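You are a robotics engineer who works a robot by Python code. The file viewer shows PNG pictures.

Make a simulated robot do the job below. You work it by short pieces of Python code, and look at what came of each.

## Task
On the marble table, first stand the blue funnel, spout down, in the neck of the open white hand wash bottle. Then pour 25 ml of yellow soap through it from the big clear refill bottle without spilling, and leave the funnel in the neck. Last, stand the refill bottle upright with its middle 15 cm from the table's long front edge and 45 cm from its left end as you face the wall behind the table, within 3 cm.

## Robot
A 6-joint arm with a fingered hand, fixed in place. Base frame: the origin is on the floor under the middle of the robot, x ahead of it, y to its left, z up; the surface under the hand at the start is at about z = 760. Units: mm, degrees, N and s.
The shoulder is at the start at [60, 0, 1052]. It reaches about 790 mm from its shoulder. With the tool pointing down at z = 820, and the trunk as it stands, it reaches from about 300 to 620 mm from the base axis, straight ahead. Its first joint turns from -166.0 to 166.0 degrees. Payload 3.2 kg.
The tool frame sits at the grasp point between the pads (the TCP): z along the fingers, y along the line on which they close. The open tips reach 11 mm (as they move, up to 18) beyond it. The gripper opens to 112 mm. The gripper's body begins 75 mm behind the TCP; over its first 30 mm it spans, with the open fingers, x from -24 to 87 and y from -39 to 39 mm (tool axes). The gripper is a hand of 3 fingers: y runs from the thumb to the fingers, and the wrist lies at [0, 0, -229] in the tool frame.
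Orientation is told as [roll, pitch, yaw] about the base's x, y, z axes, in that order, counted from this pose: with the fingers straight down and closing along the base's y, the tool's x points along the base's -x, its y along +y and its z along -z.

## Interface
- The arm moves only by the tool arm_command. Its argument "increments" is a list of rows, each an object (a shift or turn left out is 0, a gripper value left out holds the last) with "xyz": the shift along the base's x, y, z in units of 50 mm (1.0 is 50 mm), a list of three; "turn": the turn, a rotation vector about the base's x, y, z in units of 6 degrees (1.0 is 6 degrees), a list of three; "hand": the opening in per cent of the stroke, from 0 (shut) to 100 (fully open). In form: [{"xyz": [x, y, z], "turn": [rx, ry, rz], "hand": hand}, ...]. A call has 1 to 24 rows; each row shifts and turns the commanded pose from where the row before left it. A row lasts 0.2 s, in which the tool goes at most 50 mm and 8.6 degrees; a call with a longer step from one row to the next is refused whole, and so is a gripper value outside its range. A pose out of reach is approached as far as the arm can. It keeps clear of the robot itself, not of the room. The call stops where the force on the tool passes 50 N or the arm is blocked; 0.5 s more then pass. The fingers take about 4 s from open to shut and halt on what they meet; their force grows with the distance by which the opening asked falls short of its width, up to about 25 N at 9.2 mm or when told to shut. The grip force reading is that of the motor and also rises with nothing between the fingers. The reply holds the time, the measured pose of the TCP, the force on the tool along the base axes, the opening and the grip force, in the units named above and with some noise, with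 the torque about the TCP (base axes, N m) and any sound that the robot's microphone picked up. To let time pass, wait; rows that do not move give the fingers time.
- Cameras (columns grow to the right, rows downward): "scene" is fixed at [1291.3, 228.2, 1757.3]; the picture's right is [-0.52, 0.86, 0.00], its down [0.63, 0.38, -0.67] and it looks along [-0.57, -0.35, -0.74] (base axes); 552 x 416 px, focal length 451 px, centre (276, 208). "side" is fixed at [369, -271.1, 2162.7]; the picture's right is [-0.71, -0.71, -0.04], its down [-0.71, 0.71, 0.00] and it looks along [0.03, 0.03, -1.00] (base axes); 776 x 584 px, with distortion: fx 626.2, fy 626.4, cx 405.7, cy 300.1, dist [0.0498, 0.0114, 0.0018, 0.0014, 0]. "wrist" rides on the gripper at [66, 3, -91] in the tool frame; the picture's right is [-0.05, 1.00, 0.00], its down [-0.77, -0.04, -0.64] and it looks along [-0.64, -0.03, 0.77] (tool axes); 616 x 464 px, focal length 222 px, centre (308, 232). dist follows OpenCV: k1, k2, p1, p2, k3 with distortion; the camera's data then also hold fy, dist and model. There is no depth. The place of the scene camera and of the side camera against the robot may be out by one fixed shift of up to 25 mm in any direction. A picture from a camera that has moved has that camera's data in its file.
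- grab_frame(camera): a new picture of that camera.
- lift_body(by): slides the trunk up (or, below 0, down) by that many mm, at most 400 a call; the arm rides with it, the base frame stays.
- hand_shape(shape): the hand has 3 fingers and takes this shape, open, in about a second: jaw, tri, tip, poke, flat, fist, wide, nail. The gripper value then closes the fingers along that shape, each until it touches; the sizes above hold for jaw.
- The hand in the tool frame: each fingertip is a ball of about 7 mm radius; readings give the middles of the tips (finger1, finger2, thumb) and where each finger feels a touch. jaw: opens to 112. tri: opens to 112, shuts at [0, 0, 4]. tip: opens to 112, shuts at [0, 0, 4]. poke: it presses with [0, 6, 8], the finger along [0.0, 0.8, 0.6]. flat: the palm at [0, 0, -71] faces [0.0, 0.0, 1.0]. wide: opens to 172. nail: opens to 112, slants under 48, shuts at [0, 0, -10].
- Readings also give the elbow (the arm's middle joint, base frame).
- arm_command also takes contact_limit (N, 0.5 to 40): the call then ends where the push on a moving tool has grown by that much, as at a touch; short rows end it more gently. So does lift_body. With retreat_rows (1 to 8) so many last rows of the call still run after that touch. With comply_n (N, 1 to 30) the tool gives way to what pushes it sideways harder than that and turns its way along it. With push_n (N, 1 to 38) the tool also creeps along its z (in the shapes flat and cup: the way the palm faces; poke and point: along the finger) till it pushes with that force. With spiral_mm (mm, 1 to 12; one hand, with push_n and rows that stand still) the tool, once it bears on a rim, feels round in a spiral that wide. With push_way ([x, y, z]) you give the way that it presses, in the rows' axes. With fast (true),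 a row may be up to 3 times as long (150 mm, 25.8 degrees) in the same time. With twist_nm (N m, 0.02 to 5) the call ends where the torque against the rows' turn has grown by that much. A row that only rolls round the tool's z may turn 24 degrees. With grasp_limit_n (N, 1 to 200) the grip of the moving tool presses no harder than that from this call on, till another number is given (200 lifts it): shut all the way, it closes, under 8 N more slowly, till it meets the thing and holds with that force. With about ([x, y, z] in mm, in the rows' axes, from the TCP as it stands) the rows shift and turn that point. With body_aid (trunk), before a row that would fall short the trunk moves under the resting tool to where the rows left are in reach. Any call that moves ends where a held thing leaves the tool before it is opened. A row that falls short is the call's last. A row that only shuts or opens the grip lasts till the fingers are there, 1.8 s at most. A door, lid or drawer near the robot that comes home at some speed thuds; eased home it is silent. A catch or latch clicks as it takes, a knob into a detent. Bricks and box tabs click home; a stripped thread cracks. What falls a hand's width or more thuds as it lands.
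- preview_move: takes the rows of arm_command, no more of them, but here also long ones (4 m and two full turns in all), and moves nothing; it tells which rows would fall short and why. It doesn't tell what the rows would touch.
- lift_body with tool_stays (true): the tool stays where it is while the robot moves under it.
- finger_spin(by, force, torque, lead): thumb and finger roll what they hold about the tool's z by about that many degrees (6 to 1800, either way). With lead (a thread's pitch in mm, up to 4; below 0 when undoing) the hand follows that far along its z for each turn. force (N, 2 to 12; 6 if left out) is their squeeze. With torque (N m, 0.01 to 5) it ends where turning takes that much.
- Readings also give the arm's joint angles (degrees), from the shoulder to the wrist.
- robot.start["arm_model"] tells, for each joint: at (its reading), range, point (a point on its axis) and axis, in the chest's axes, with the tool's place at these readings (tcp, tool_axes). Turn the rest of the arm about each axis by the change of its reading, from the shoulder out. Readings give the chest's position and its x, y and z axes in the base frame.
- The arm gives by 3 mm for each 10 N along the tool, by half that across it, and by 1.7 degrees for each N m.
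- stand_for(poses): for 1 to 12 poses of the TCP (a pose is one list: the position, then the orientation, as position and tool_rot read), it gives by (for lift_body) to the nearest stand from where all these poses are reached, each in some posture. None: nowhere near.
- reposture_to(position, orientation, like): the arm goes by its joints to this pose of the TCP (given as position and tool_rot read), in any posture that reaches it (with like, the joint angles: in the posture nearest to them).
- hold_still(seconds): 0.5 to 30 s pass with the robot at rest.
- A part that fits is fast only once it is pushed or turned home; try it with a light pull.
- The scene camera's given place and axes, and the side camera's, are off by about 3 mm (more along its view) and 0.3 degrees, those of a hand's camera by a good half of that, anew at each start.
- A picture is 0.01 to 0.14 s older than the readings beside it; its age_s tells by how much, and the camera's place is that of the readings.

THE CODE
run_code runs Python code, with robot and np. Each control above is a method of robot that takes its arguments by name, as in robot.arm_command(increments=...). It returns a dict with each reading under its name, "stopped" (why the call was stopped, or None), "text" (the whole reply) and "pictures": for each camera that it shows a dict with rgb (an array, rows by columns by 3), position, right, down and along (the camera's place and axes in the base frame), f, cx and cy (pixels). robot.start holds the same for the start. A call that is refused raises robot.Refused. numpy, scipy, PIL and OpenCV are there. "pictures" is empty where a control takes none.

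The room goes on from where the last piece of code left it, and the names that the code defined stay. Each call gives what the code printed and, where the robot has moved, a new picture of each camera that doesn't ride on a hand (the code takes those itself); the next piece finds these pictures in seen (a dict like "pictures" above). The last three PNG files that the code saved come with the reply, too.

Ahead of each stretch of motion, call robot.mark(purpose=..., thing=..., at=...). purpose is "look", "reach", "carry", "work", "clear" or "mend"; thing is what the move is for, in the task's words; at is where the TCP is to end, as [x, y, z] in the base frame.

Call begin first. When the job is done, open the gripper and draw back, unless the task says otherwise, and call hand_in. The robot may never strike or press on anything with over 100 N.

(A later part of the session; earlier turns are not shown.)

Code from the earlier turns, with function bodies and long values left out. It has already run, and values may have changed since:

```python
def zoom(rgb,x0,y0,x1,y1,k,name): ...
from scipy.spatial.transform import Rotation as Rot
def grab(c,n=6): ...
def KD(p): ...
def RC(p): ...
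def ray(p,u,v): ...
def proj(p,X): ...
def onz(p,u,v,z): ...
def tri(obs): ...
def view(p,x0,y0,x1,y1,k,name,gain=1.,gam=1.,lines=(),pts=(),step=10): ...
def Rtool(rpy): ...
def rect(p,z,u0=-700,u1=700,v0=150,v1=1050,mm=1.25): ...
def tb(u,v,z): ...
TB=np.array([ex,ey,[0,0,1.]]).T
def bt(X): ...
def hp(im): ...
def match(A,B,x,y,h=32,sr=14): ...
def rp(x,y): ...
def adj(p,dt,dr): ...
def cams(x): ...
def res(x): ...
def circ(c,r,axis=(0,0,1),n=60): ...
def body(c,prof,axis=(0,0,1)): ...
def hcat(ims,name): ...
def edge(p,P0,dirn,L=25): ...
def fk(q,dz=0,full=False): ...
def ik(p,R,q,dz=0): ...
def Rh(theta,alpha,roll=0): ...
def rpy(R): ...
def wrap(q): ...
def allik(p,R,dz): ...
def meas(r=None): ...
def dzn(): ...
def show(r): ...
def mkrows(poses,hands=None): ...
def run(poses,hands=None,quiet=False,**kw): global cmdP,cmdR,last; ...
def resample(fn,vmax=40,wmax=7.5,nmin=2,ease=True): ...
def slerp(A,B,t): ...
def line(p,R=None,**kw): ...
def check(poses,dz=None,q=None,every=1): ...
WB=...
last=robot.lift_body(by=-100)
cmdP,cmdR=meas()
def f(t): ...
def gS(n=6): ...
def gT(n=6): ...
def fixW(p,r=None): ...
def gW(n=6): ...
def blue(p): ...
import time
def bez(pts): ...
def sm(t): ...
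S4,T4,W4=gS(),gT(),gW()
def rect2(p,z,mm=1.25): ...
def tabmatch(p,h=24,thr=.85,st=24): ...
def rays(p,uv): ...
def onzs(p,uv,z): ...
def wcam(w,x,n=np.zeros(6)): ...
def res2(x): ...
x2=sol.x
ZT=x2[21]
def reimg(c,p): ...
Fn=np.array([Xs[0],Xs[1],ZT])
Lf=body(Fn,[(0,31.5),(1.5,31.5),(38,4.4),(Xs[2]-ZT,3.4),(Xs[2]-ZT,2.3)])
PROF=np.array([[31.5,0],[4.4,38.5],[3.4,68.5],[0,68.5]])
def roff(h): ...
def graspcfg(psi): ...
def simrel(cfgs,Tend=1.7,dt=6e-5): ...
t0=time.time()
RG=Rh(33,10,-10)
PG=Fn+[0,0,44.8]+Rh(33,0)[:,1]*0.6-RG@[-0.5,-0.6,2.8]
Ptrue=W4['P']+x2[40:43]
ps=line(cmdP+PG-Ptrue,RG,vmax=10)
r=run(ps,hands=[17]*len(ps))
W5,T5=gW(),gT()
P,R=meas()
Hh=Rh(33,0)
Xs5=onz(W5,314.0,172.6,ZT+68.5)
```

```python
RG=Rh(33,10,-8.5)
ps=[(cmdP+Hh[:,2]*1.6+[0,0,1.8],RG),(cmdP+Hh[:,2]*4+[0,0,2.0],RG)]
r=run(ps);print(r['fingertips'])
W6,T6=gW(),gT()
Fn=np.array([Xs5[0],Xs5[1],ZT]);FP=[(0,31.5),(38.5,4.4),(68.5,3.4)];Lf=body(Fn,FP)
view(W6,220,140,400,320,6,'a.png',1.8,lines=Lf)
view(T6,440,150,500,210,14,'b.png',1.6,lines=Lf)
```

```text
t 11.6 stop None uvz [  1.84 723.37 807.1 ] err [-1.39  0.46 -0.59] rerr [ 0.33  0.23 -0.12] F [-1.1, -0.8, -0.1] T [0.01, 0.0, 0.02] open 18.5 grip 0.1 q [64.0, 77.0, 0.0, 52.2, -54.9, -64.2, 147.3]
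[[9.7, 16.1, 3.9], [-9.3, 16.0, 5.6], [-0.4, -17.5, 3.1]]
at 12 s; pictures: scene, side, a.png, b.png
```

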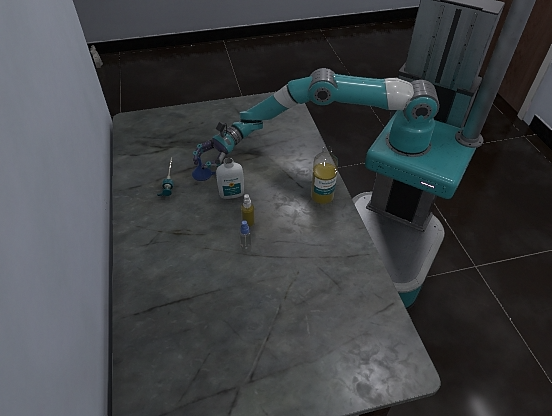

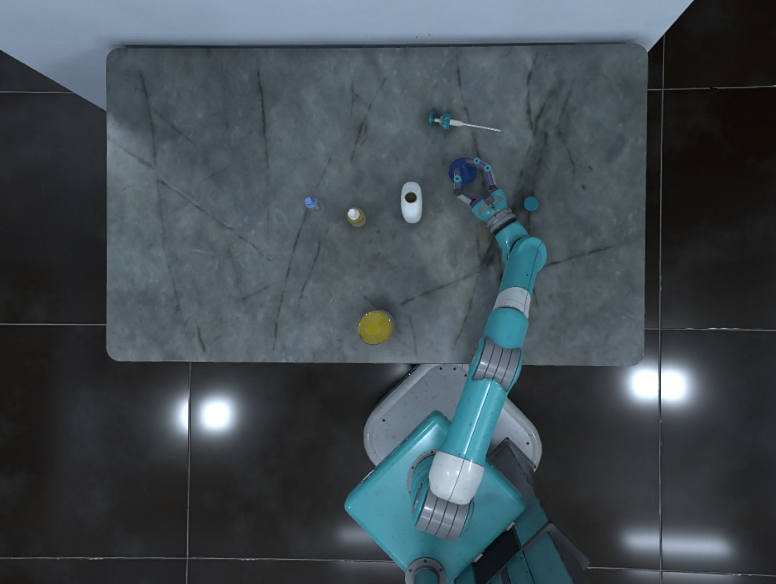

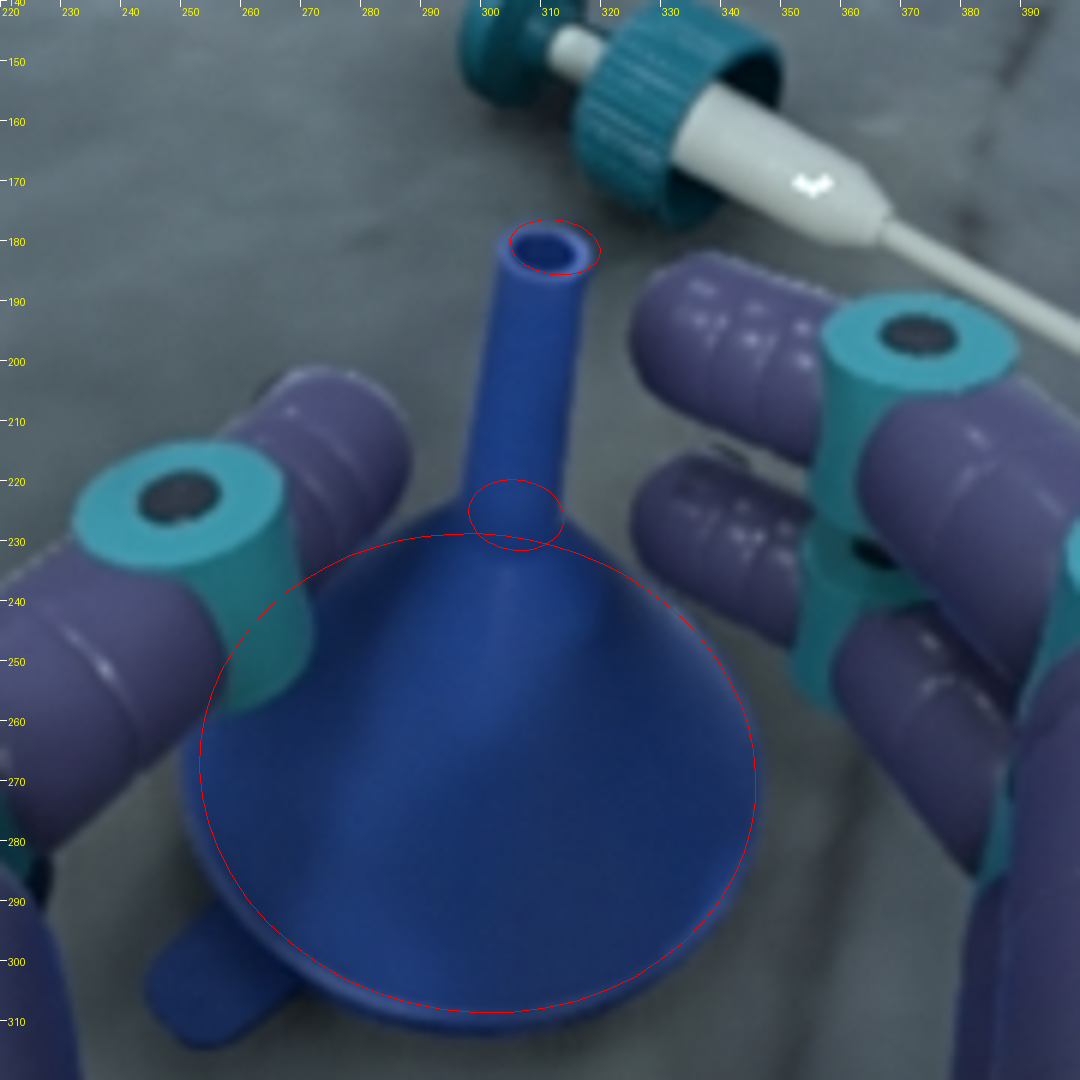

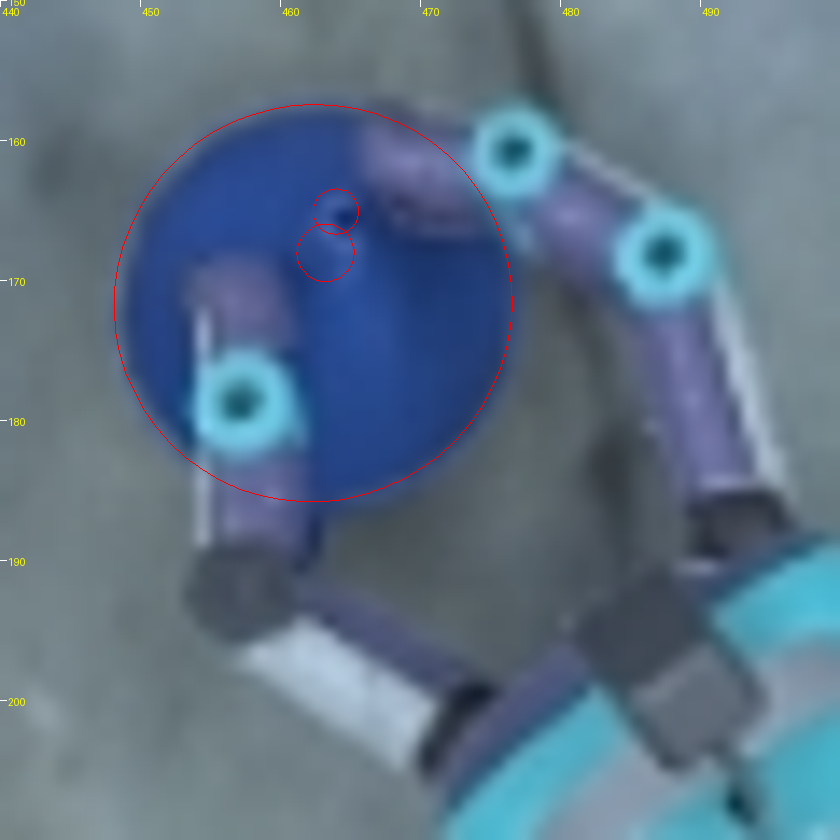

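```python
P,R=meas()
Xs6=onz(W6,310.7,182.0,ZT+68.5);print('tip by wrist',bt(Xs6))
fw=[]
for t in last['fingertips']:
    d=P+R@t-Xs6;print('h',(P+R@t)[2]-ZT,'side',d@Hh[:,1],'fwd',d@Hh[:,2]);fw.append(d@Hh[:,2])
if abs((fw[0]+fw[1])/4+fw[2]/2)<2.5:
    r=run([(cmdP,cmdR)]*3,hands=[0,0,0],grasp_limit_n=7);print(r['text'])
    W7,T7,S7=gW(),gT(),gS()
    view(W7,220,140,400,320,6,'a.png',1.8,lines=Lf)
    hcat([view(T7,440,150,500,210,10,None,1.6,lines=Lf),view(S7,180,130,240,190,10,None,1.8,lines=Lf)],'b.png')
```

```text
tip by wrist [  0.32 723.09 828.17]
h 58.58284045288838 side 15.86125203063257 fwd 5.387767877261682
h 39.765216898575886 side 18.600572548103873 fwd 3.873447280181047
h 43.9493457843198 side -15.83889227136966 fwd 1.8421106720023257
at 12 s; pictures: none, as the robot has not moved
```

```python
p1=cmdP-Hh[:,2]*1.3-Hh[:,1]*0.5+[0,0,-0.6]
r=run([(p1,cmdR)]*3,hands=[None,0,0],grasp_limit_n=7);print(r['text'])
W7,T7,S7=gW(),gT(),gS()
view(W7,220,140,400,320,6,'a.png',1.8,lines=Lf)
hcat([view(T7,440,150,500,210,10,None,1.6,lines=Lf),view(S7,180,130,240,190,10,None,1.8,lines=Lf)],'b.png')
```

```text
t 13.3 stop None uvz [  3.11 720.54 806.3 ] err [-0.4  -1.   -0.79] rerr [ 0.22  0.17 -0.21] F [-0.9, -0.2, 1.0] T [0.04, 0.03, 0.01] open 6.0 grip 7.5 q [64.0, 76.7, 0.0, 53.0, -54.5, -64.4, 146.8]
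time_s: 13.3
position: [507.3, -511.7, 806.3]
tool_rot: [40.9, 76.9, -150.1]
wrist_force: [-0.9, -0.2, 1.0]
mean force: [0.34, -0.06, 0.58]
wrist_torque: [0.04, 0.03, 0.01]
opening: 6.0
grip_force: 7.5
shape: tip
fingertips: [[10.1, 9.0, 4.9], [-9.9, 9.8, 5.1], [-0.1, -10.9, 3.0]]
touch: [[10.4, 4.4, 1.2], [-12.0, 6.0, 5.1], [-1.0, -6.3, 3.0]]
joint angles: [64.0, 76.7, 0.0, 53.0, -54.5, -64.4, 146.8]
elbow: [191.2, -266.7, 986.9]
joints allow a turn about the tool's z of: [20.0, -320.0]
trunk travel left (down, up): [-435.0, 155.0]
chest position: [-1.1, 0.3, 951.8]
chest axes: [[1.0, 0.0, 0.0001], [0.0, 1.0, 0.0], [-0.0001, 0.0, 1.0]]
at 13 s; pictures: scene, side, a.png, b.png
```

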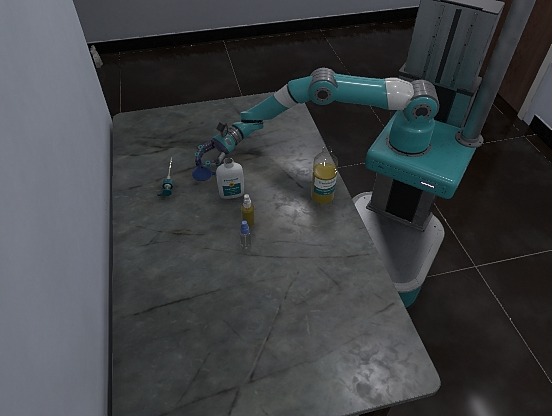

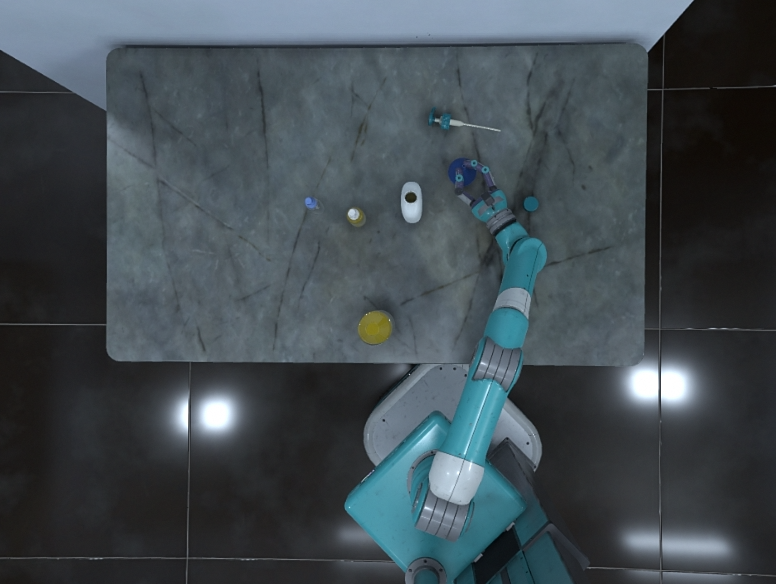

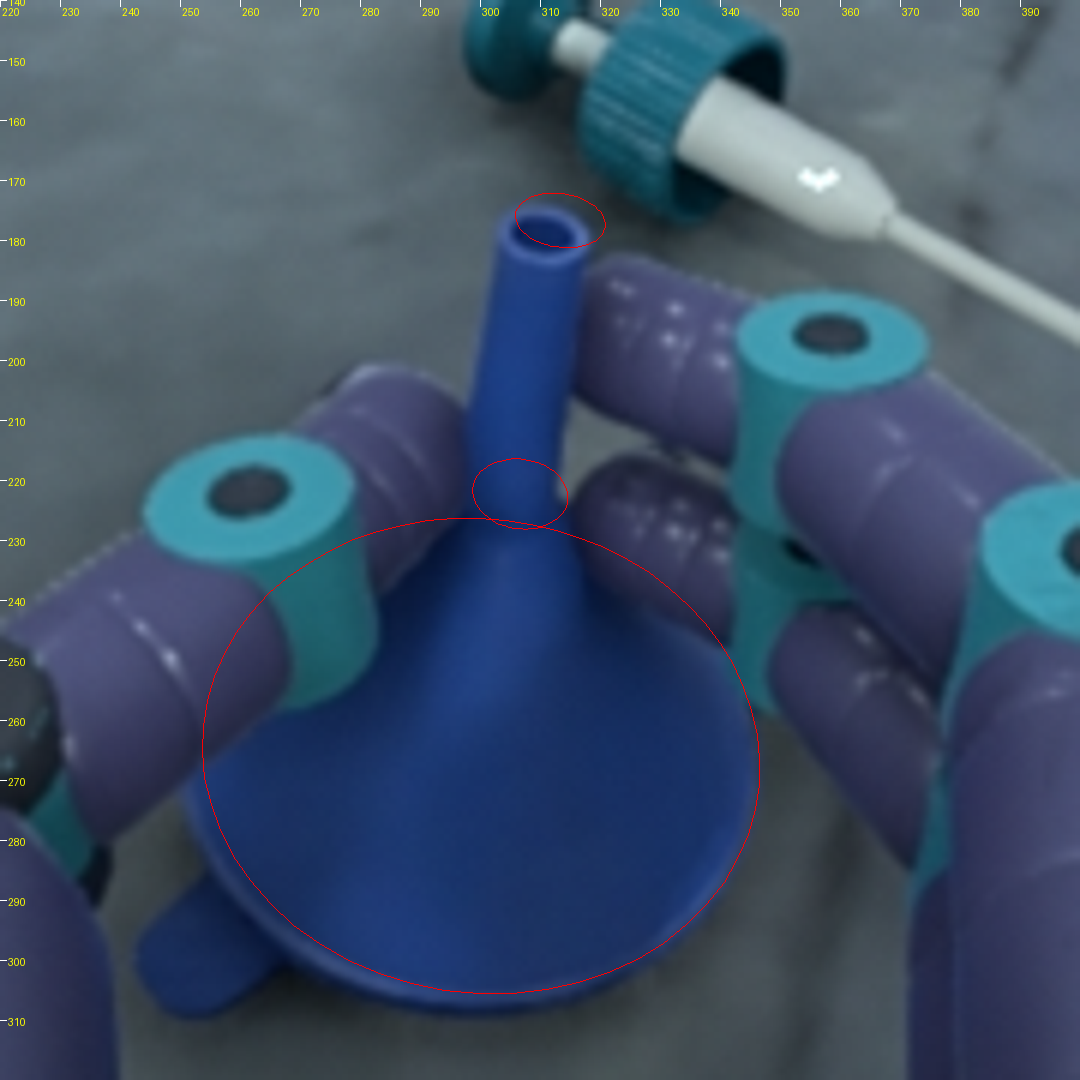

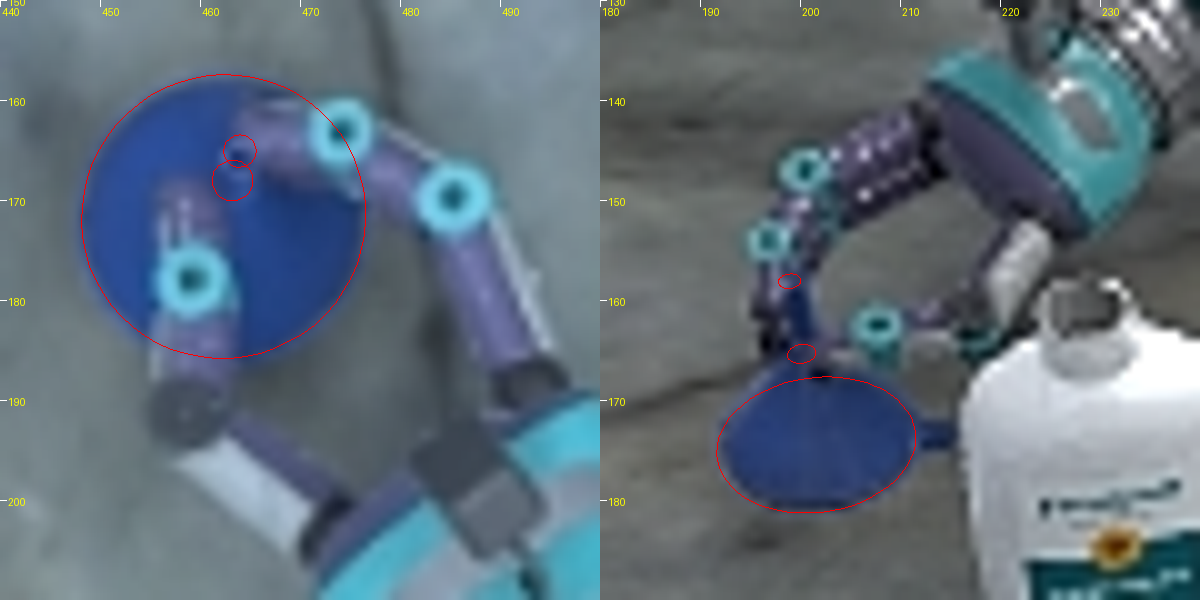

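```python
NK=tb(-109.2,645.6,895.6)
robot.mark(purpose='carry',thing='blue funnel',at=(NK+[0,0,21]).round().tolist())
Pg,Rg=cmdP.copy(),cmdR.copy()
r=run([(Pg+[0,0,z],Rg) for z in (5,16,32,48)]);print(r['text'])
W8,T8,S8=gW(),gT(),gS()
hcat([view(W7,220,160,380,320,4,None,1.8),view(W8,220,160,380,320,4,None,1.8)],'a.png')
```

```text
t 14.6 stop None uvz [  3.46 720.33 853.5 ] err [-0.05 -1.21 -1.59] rerr [ 0.33  0.16 -0.19] F [-0.1, 0.7, -0.1] T [0.04, -0.01, 0.0] open 6.6 grip 6.9 q [64.0, 69.5, 0.0, 57.4, -56.8, -63.5, 149.8]
time_s: 14.6
position: [506.9, -511.8, 853.5]
tool_rot: [40.7, 76.9, -150.2]
wrist_force: [-0.1, 0.7, -0.1]
wrist_torque: [0.04, -0.01, 0.0]
opening: 6.6
grip_force: 6.9
shape: tip
fingertips: [[10.1, 9.0, 4.9], [-9.9, 10.1, 4.2], [-0.1, -10.9, 3.0]]
touch: [[9.3, 5.0, 1.8], [-12.5, 5.9, 4.4], [-1.1, -5.9, 2.4]]
joint angles: [64.0, 69.5, 0.0, 57.4, -56.8, -63.5, 149.8]
elbow: [186.5, -261.3, 1023.5]
joints allow a turn about the tool's z of: [20.0, -320.0]
trunk travel left (down, up): [-435.0, 155.0]
chest position: [-1.0, 0.1, 951.7]
chest axes: [[1.0, 0.0, 0.0], [0.0, 1.0, 0.0002], [0.0, -0.0002, 1.0]]
at 15 s; pictures: scene, side, a.png
```

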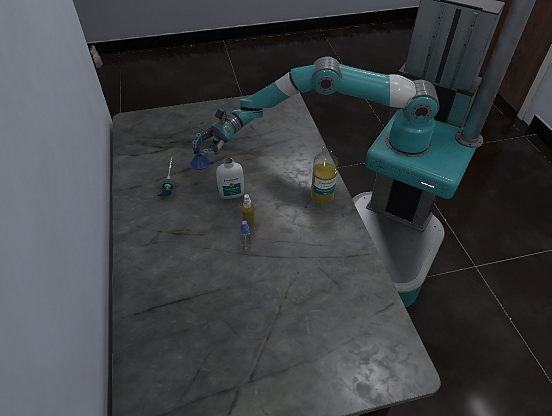

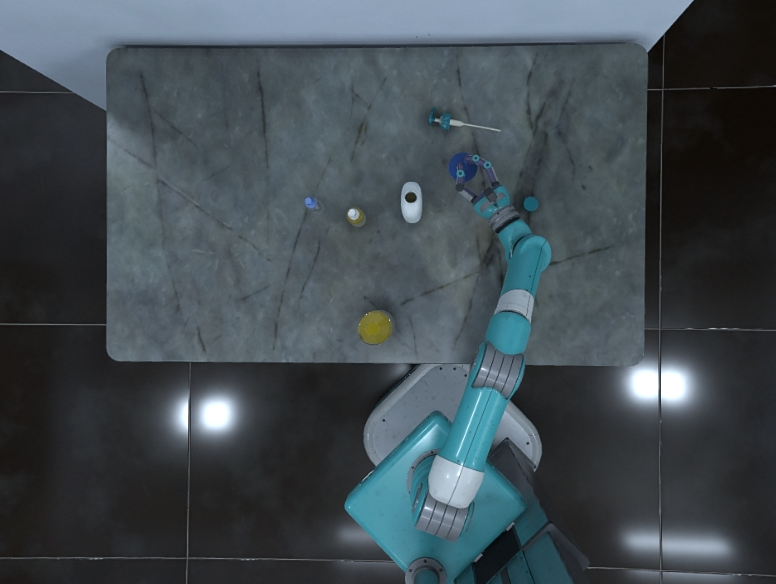

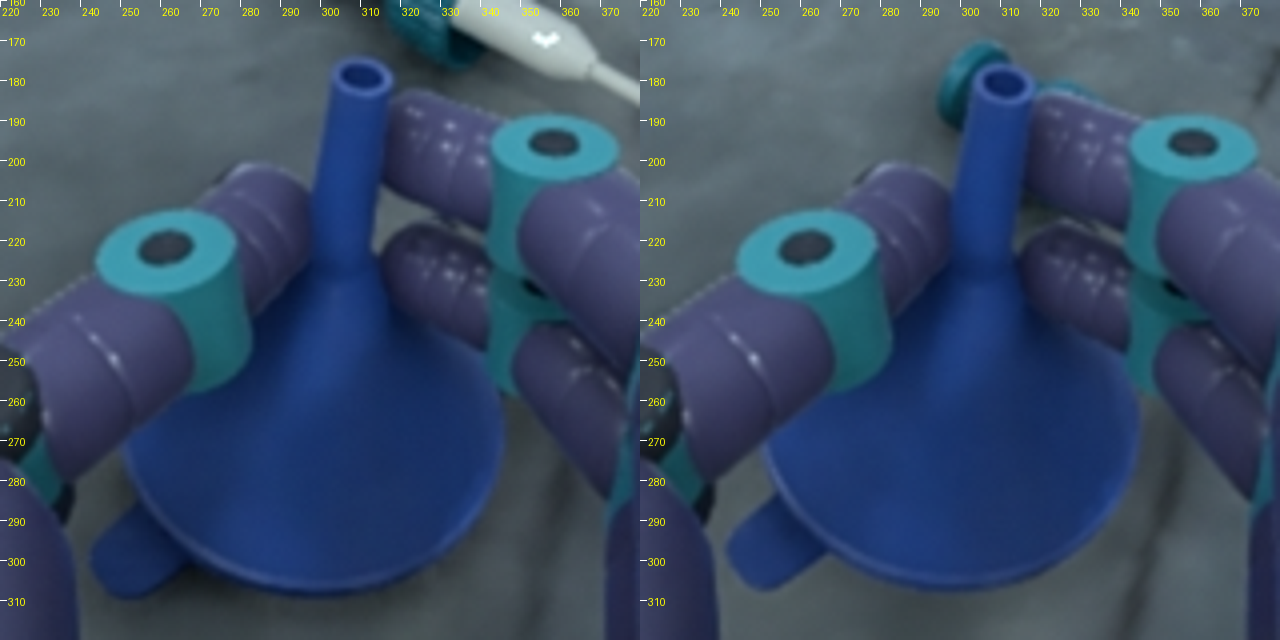

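```python
from scipy.spatial import cKDTree
def boxpts(a,b,st=8): return np.stack(np.meshgrid(*[np.linspace(i,j,max(2,int((j-i)/st)+1)) for i,j in zip(a,b)]),-1).reshape(-1,3)
def handpts(w=55): return np.vstack([boxpts([-24,-39,-116],[24,39,-71]),boxpts([24,-14,-112],[87,18,-75]),boxpts([-43,-8,-122],[-24,8,-85]),boxpts([-20,w-18,-60],[20,w,-25]),boxpts([-10,-w,-60],[10,-w+18,-25])]+[circ([0,0,z],r_,n=20) for z,r_ in((-125,38),(-160,38),(-200,48),(-229,50),(-260,45))])
def cyl(c,prof): return np.vstack([circ(np.array([c[0],c[1],ZT+h]),np.interp(h,*np.array(prof).T),n=30) for h in np.arange(0,prof[-1][0]+1,4)])
OB={'white':np.vstack([np.array([tb(w[0]-1.2,w[1],z) for w in WB[::3]]) for z in np.arange(ZT,ZT+115,4)]+[cyl(NK,[(0,14),(136,14)])]),
 'wspray':cyl(tb(-231,619,0),[(0,17),(82,17),(86,11),(110,8)]),'bspray':cyl(tb(-321,643,0),[(0,15),(82,15),(86,11),(110,8)]),'cap':cyl(tb(150,649,0),[(0,17),(18,17)]),
 'refill':cyl(tb(-181.5,380.5,0),[(0,35),(140,35),(163,14),(182,14)])}
KT={k:cKDTree(v) for k,v in OB.items()}
def clear(poses,pts,skip=()):
    o={k:min((round(KT[k].query(p+pts@R.T)[0].min()),i) for i,(p,R) in enumerate(poses)) for k in KT if k not in skip}
    o['table']=min((round((p+pts@R.T)[:,2].min()-ZT),i) for i,(p,R) in enumerate(poses));return o
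THP=42;ALP=11.7;RP=Rh(THP,-ALP,-189)
PA=NK+[0,0,38]-RP@[0,-0.6,3];Pa=cmdP.copy()
B=bez([Pa,Pa+[0,0,60],Pa+tb(-10,-20,100),PA+tb(15,5,22),PA])
def f(t):
    k=min(t/0.85,1);return B(t),Rh(33+(THP-33)*k,10+(-ALP-10)*sm(k),-8.5-180.5*k)
ps=resample(f,vmax=18,wmax=12);print(len(ps));cl=clear(ps,handpts());print(cl);check(ps,every=3)
pv=robot.preview_move(increments=mkrows(ps));print(pv['text'])
if 'every row is in reach' in pv['text'] and min(v[0] for v in cl.values())>15:
    r=run(ps,fast=True);print(r['text'])
    W9,T9,S9=gW(),gT(),gS();Ln=body(NK,[(0,13.5),(-18,13.5)])
    view(W9,200,100,420,330,5,'a.png',1.8,lines=Ln)
    hcat([view(T9,385,165,445,225,10,None,1.4,lines=body(NK,[(84,31.5)])),view(S9,200,120,260,180,10,None,1.8,lines=Ln+body(NK,[(84,31.5)]))],'b.png')
```

```text
18
{'white': (24, 17), 'wspray': (98, 17), 'bspray': (188, 17), 'cap': (84, 0), 'refill': (154, 17), 'table': (64, 17)}
0 [  3. 721. 861.] z [-0.54  0.82 -0.17] x [-0.3   0.    0.95] [ 64.  69.  58. -57. -63. 145.] 0.0
3 [ -0. 717. 896.] z [-0.57  0.81 -0.13] x [-0.66 -0.36  0.66] [ 64.  65.  59. -56. -67. 113.] 0.0
6 [-12. 706. 921.] z [-0.6   0.8  -0.04] x [-0.8  -0.59  0.13] [ 64.  63.  64. -49. -73.  77.] 0.0
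9 [-33. 690. 938.] z [-0.62  0.78  0.07] x [-0.72 -0.53 -0.45] [ 63.  60.  71. -40. -81.  38.] 0.0
12 [-60. 670. 946.] z [-0.64  0.75  0.16] x [-0.46 -0.2  -0.86] [ 61.  58.  79. -31. -89.   1.] 0.0
15 [-89. 653. 944.] z [-0.65  0.73  0.2 ] x [-0.06  0.22 -0.97] [ 58.  57.  85. -26. -95. -37.] 0.0
17 [-108.  643.  933.] z [-0.66  0.73  0.2 ] x [-0.02  0.25 -0.97] [ 56.  57.  89. -23. -97. -43.] 0.0
every row is in reach
fingertips at the last pose, as now bent (base frame): [[538.0, -371.0, 922.0], [534.0, -367.0, 941.0], [533.0, -389.0, 934.0]]
t 18.5 stop None uvz [-107.48  641.91  933.1 ] err [ 0.21 -1.12  0.2 ] rerr [-0.13 -0.01 -0.11] F [-0.1, 0.5, 0.8] T [0.0, 0.0, -0.01] open 6.7 grip 6.8 q [56.1, 57.2, 0.0, 88.6, -23.3, -96.7, -42.6]
time_s: 18.5
position: [529.9, -377.9, 933.1]
tool_rot: [-142.5, -75.2, 138.7]
wrist_force: [-0.1, 0.5, 0.8]
wrist_torque: [0.0, 0.0, -0.01]
opening: 6.7
grip_force: 6.8
shape: tip
fingertips: [[9.4, 9.1, 4.4], [-10.6, 9.1, 4.9], [-0.1, -10.9, 3.0]]
touch: [[10.0, 4.1, 1.7], [-12.2, 6.1, 5.1], [-1.0, -6.1, 2.7]]
joint angles: [56.1, 57.2, 0.0, 88.6, -23.3, -96.7, -42.6]
elbow: [210.2, -223.0, 1082.2]
joints allow a turn about the tool's z of: [210.0, -130.0]
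trunk travel left (down, up): [-435.0, 155.0]
chest position: [-1.0, 0.3, 951.8]
chest axes: [[1.0, 0.0, 0.0], [0.0, 1.0, -0.0001], [0.0, 0.0001, 1.0]]
at 18 s; pictures: scene, side, a.png, b.png
```

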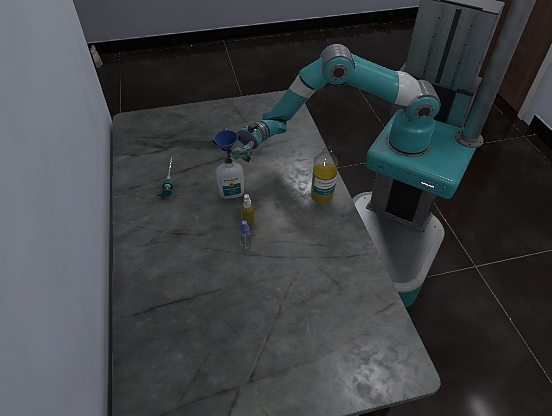

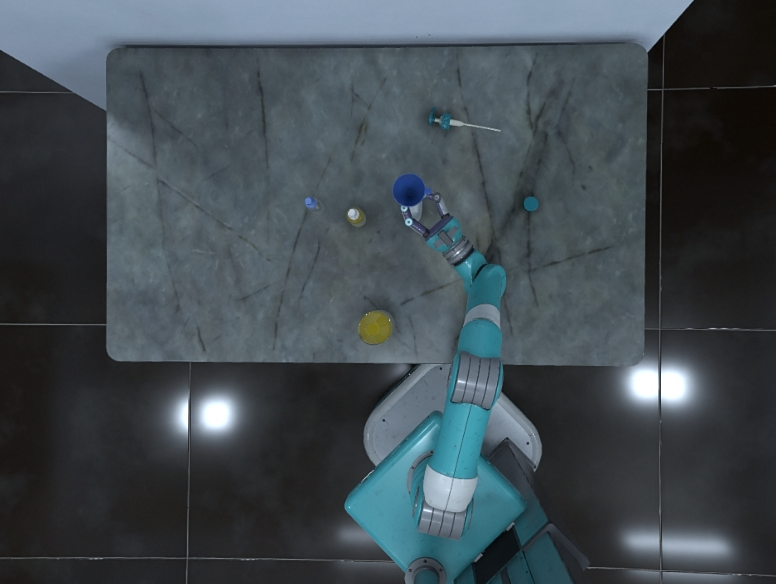

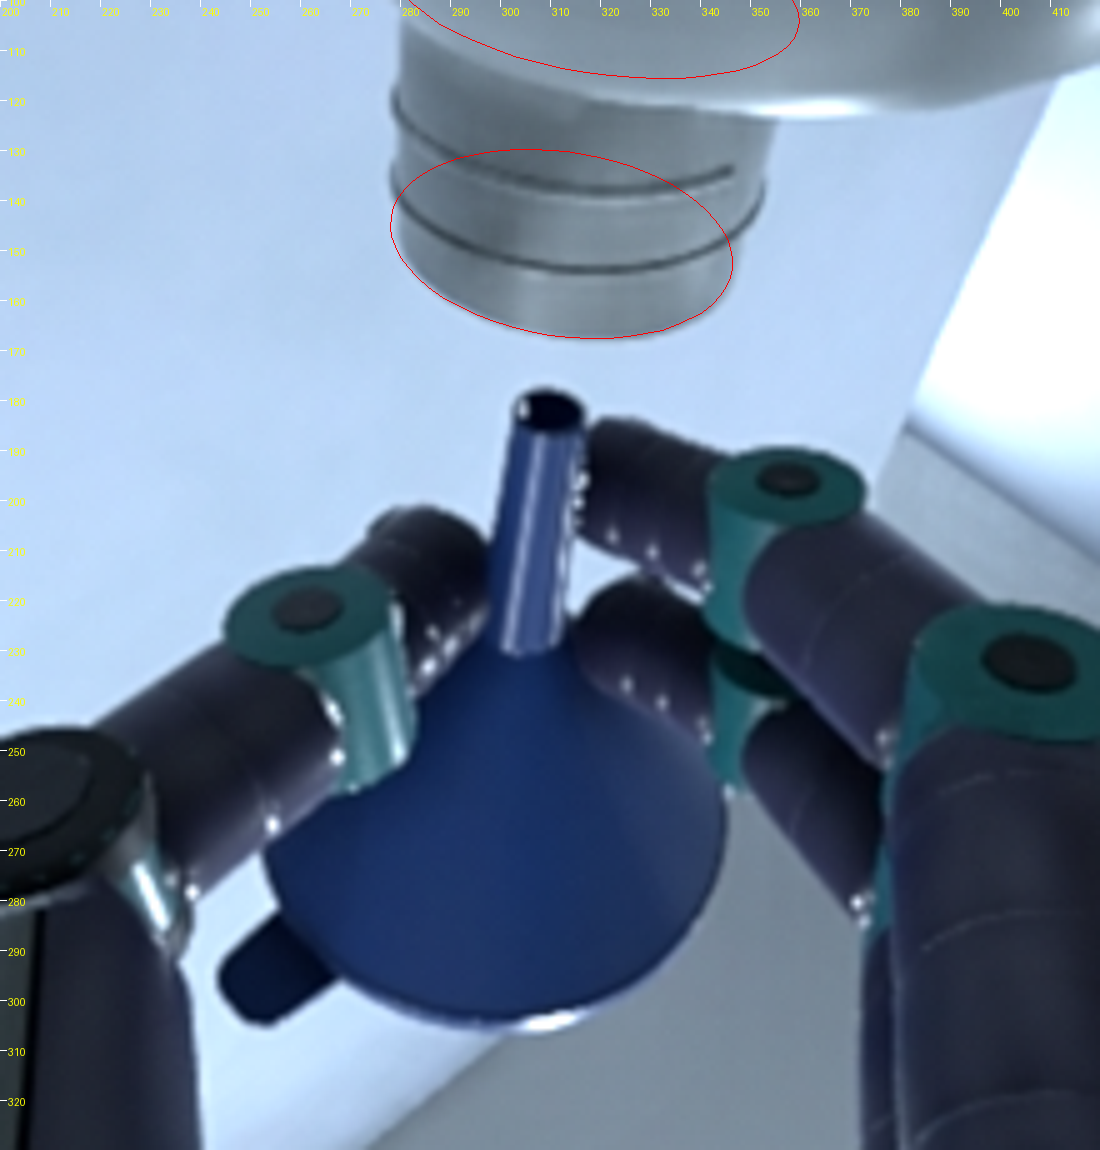

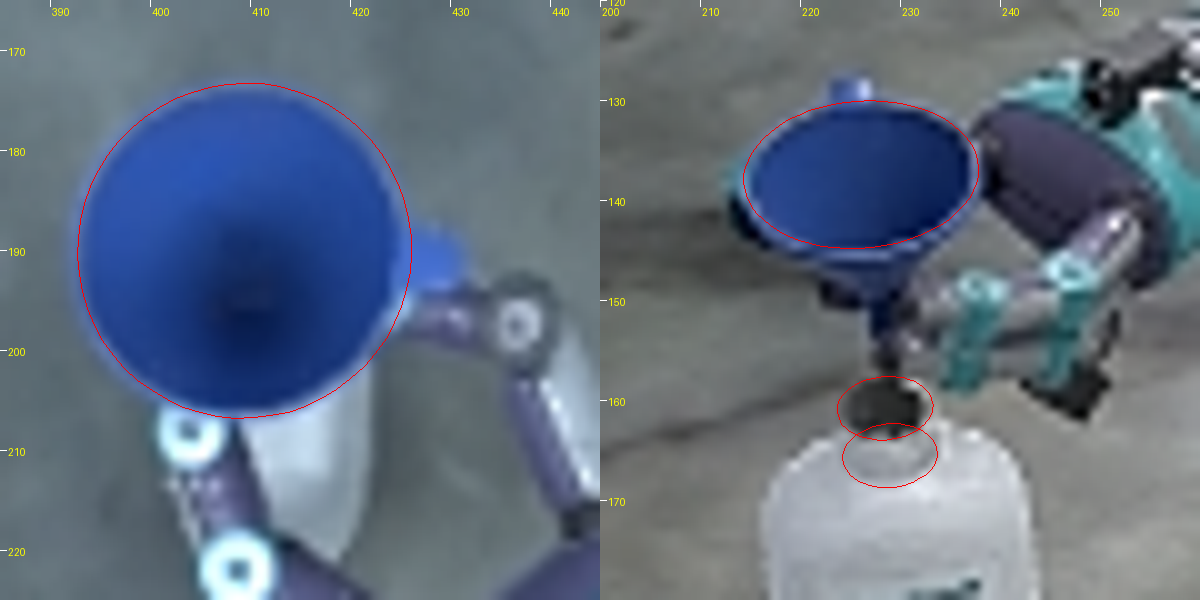

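```python
P,R=meas();Hh=Rh(THP,0)
Xt=onz(W9,309.8,181.9,NK[2]+15.5);Xm,e=tri([(T9,409.1,189.8),(S9,226.1,137.5)])
print('tip off',(Xt-NK)@Hh,'mouth off',(Xm-NK)@Hh,e)
RP=Rh(THP,-12.7,-188.5)
p1=cmdP+[0,0,-18.3]
ps=line(p1,RP,vmax=6)
r=run(ps,contact_limit=4);print(r['text'])
W10,T10,S10=gW(),gT(),gS()
view(W10,200,100,420,330,5,'a.png',1.8,lines=Ln)
hcat([view(T10,385,165,445,225,10,None,1.4,lines=body(NK,[(65,31.5)])),view(S10,200,120,260,180,10,None,1.8,lines=Ln+body(NK,[(65,31.5)]))],'b.png')
```

```text
tip off [15.5  -0.69 -1.97] mouth off [83.99 -0.27  0.72] [array([-0. ,  0.1]), array([-0.1,  0. ])]
t 19.8 stop None uvz [-107.41  643.54  914.  ] err [ 0.28  0.5  -0.6 ] rerr [-0.15  0.23  0.09] F [-0.2, -0.5, 0.2] T [-0.03, -0.02, -0.01] open 6.7 grip 6.9 q [55.9, 60.6, 0.0, 87.2, -21.3, -99.2, -42.6]
time_s: 19.8
position: [531.0, -379.1, 914.0]
tool_rot: [-146.4, -75.0, 142.6]
wrist_force: [-0.2, -0.5, 0.2]
wrist_torque: [-0.03, -0.02, -0.01]
opening: 6.7
grip_force: 6.9
shape: tip
fingertips: [[9.4, 9.1, 4.4], [-10.6, 9.1, 4.9], [-0.1, -10.9, 3.0]]
touch: [[9.3, 3.6, 2.3], [-11.5, 6.0, 4.6], [-1.1, -6.7, 3.1]]
joint angles: [55.9, 60.6, 0.0, 87.2, -21.3, -99.2, -42.6]
elbow: [213.7, -225.2, 1067.5]
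joints allow a turn about the tool's z of: [210.0, -130.0]
trunk travel left (down, up): [-435.0, 155.0]
chest position: [-1.0, 0.2, 951.8]
chest axes: [[1.0, 0.0, 0.0], [0.0, 1.0, 0.0001], [0.0, -0.0001, 1.0]]
at 20 s; pictures: scene, side, a.png, b.png
```

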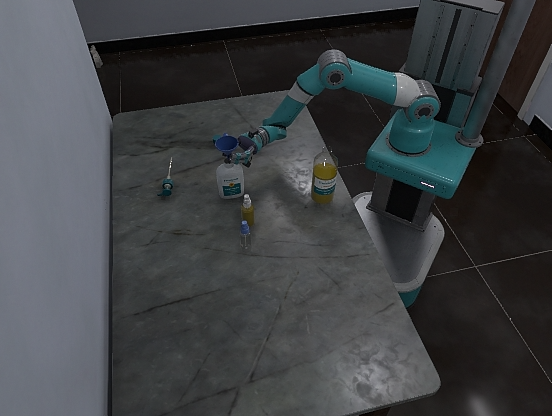

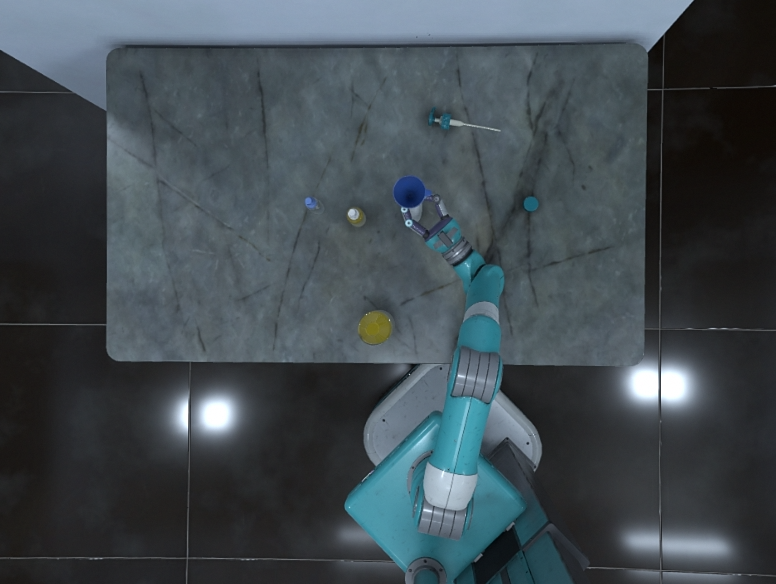

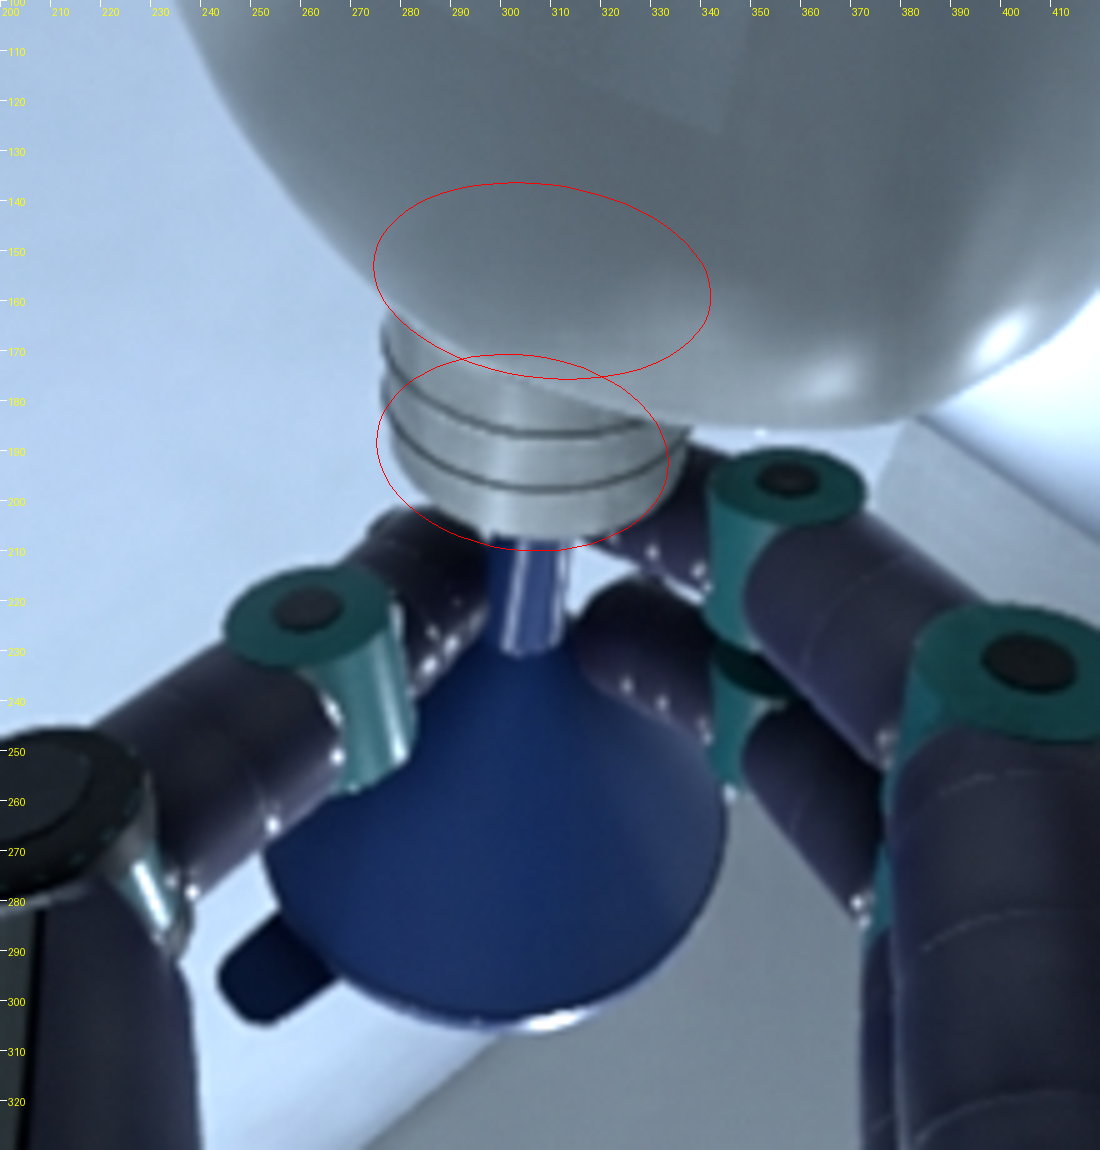

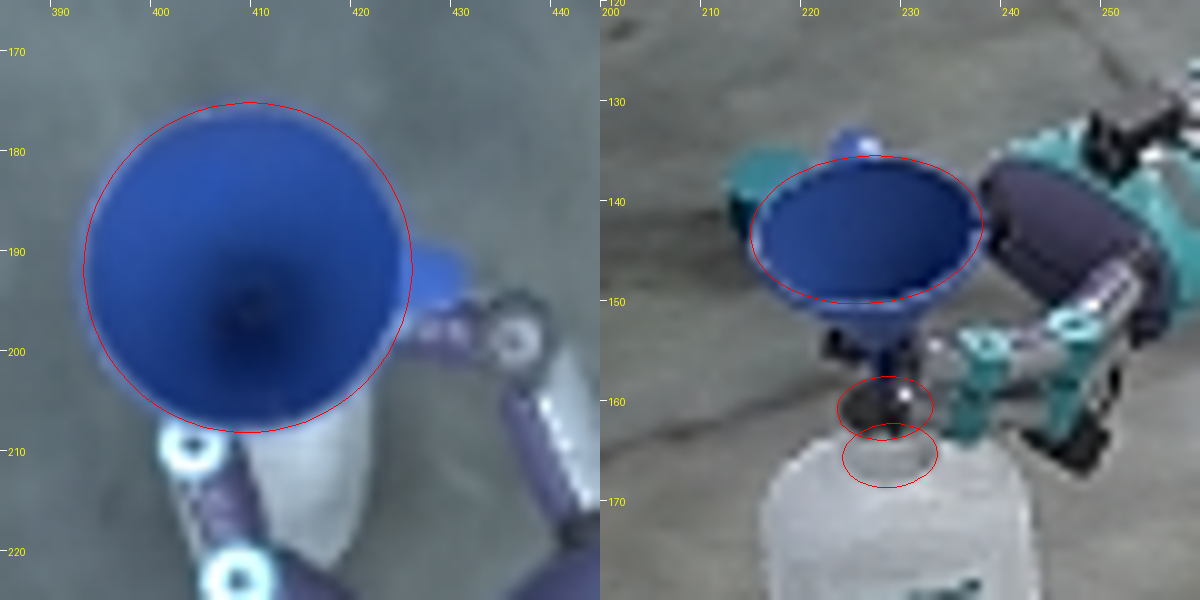

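```python
simrel([dict(psi=8.5,mu=mu,v=v,al=12.7,gap=3.5,ox=0,oy=oy,e=e) for mu in (.7,1.5) for v in (28,110) for oy,e in((0,.5),(1,-1),(2,-1.5),(0,0),(-1,-1))],Tend=3.0)
```

```text
[8.5, 0.7, 28, 12.7, 3.5, 0, 0, 0.5] com [0.  0.1 9.1] tilt 3.8 max 38.0 v 521.0
[8.5, 0.7, 28, 12.7, 3.5, 0, 1, -1] com [-0.   0.1  9.2] tilt 6.3 max 35.0 v 468.0
[8.5, 0.7, 28, 12.7, 3.5, 0, 2, -1.5] com [-0.  -0.1  9.2] tilt 6.7 max 36.0 v 456.0
[8.5, 0.7, 28, 12.7, 3.5, 0, 0, 0] com [0.1 0.  9.1] tilt 3.3 max 37.0 v 531.0
[8.5, 0.7, 28, 12.7, 3.5, 0, -1, -1] com [-0.   0.1  9.2] tilt 6.6 max 32.0 v 456.0
[8.5, 0.7, 110, 12.7, 3.5, 0, 0, 0.5] com [-0.  0.  9.] tilt 2.9 max 30.0 v 470.0
[8.5, 0.7, 110, 12.7, 3.5, 0, 1, -1] com [-0.   0.1  9.1] tilt 3.2 max 12.0 v 191.0
[8.5, 0.7, 110, 12.7, 3.5, 0, 2, -1.5] com [-0. -0.  9.] tilt 2.8 max 26.0 v 318.0
[8.5, 0.7, 110, 12.7, 3.5, 0, 0, 0] com [-0.  0.  9.] tilt 2.9 max 29.0 v 426.0
[8.5, 0.7, 110, 12.7, 3.5, 0, -1, -1] com [-0.   0.   9.1] tilt 3.2 max 12.0 v 191.0
[8.5, 1.5, 28, 12.7, 3.5, 0, 0, 0.5] com [-0.   0.1  9.2] tilt 6.4 max 36.0 v 491.0
[8.5, 1.5, 28, 12.7, 3.5, 0, 1, -1] com [-0.   0.1  9.2] tilt 6.3 max 27.0 v 163.0
[8.5, 1.5, 28, 12.7, 3.5, 0, 2, -1.5] com [-0.  -0.1  9.2] tilt 6.5 max 33.0 v 328.0
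[8.5, 1.5, 28, 12.7, 3.5, 0, 0, 0] com [-0.   0.1  9.2] tilt 6.5 max 34.0 v 401.0
[8.5, 1.5, 28, 12.7, 3.5, 0, -1, -1] com [-0.   0.1  9.2] tilt 6.6 max 23.0 v 163.0
[8.5, 1.5, 110, 12.7, 3.5, 0, 0, 0.5] com [-0.  0.  9.] tilt 2.9 max 28.0 v 335.0
[8.5, 1.5, 110, 12.7, 3.5, 0, 1, -1] com [-0.  0.  9.] tilt 1.7 max 10.0 v 221.0
[8.5, 1.5, 110, 12.7, 3.5, 0, 2, -1.5] com [-0. -0.  9.] tilt 3.0 max 20.0 v 219.0
[8.5, 1.5, 110, 12.7, 3.5, 0, 0, 0] com [-0.  0.  9.] tilt 2.9 max 25.0 v 237.0
[8.5, 1.5, 110, 12.7, 3.5, 0, -1, -1] com [-0.  0.  9.] tilt 1.2 max 9.0 v 221.0
at 20 s; pictures: none, as the robot has not moved
```

```python
robot.mark(purpose='clear',thing='blue funnel',at=(cmdP-Hh[:,2]*70).round().tolist())
try:
    last=robot.hand_shape(shape='jaw');print(last['text'])
except robot.Refused as e: print('refused',e)
W11,T11,S11=gW(),gT(),gS()
view(W11,120,100,500,380,3,'a.png',1.8,lines=Ln+body(NK,[(27.7,31.5)]))
hcat([view(T11,380,165,450,235,9,None,1.4,lines=body(NK,[(27.7,31.5)])),view(S11,195,120,265,190,9,None,1.8,lines=Ln+body(NK,[(27.7,31.5)]))],'b.png')
```

```text
time_s: 20.7
position: [531.0, -379.1, 914.1]
tool_rot: [-146.4, -75.1, 142.6]
wrist_force: [1.1, -0.3, -0.4]
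wrist_torque: [0.0, -0.03, 0.01]
opening: 111.3
grip_force: 0.1
shape: jaw
fingertips: [[10.2, 58.4, 5.9], [-9.9, 60.4, 6.0], [0.6, -59.4, 5.2]]
joint angles: [55.9, 60.6, 0.0, 87.3, -21.3, -99.2, -42.7]
elbow: [213.7, -225.2, 1067.5]
trunk travel left (down, up): [-435.0, 155.0]
chest position: [-1.0, 0.2, 951.8]
chest axes: [[1.0, 0.0, 0.0], [0.0, 1.0, 0.0], [0.0, 0.0, 1.0]]
at 21 s; pictures: scene, side, a.png, b.png
```

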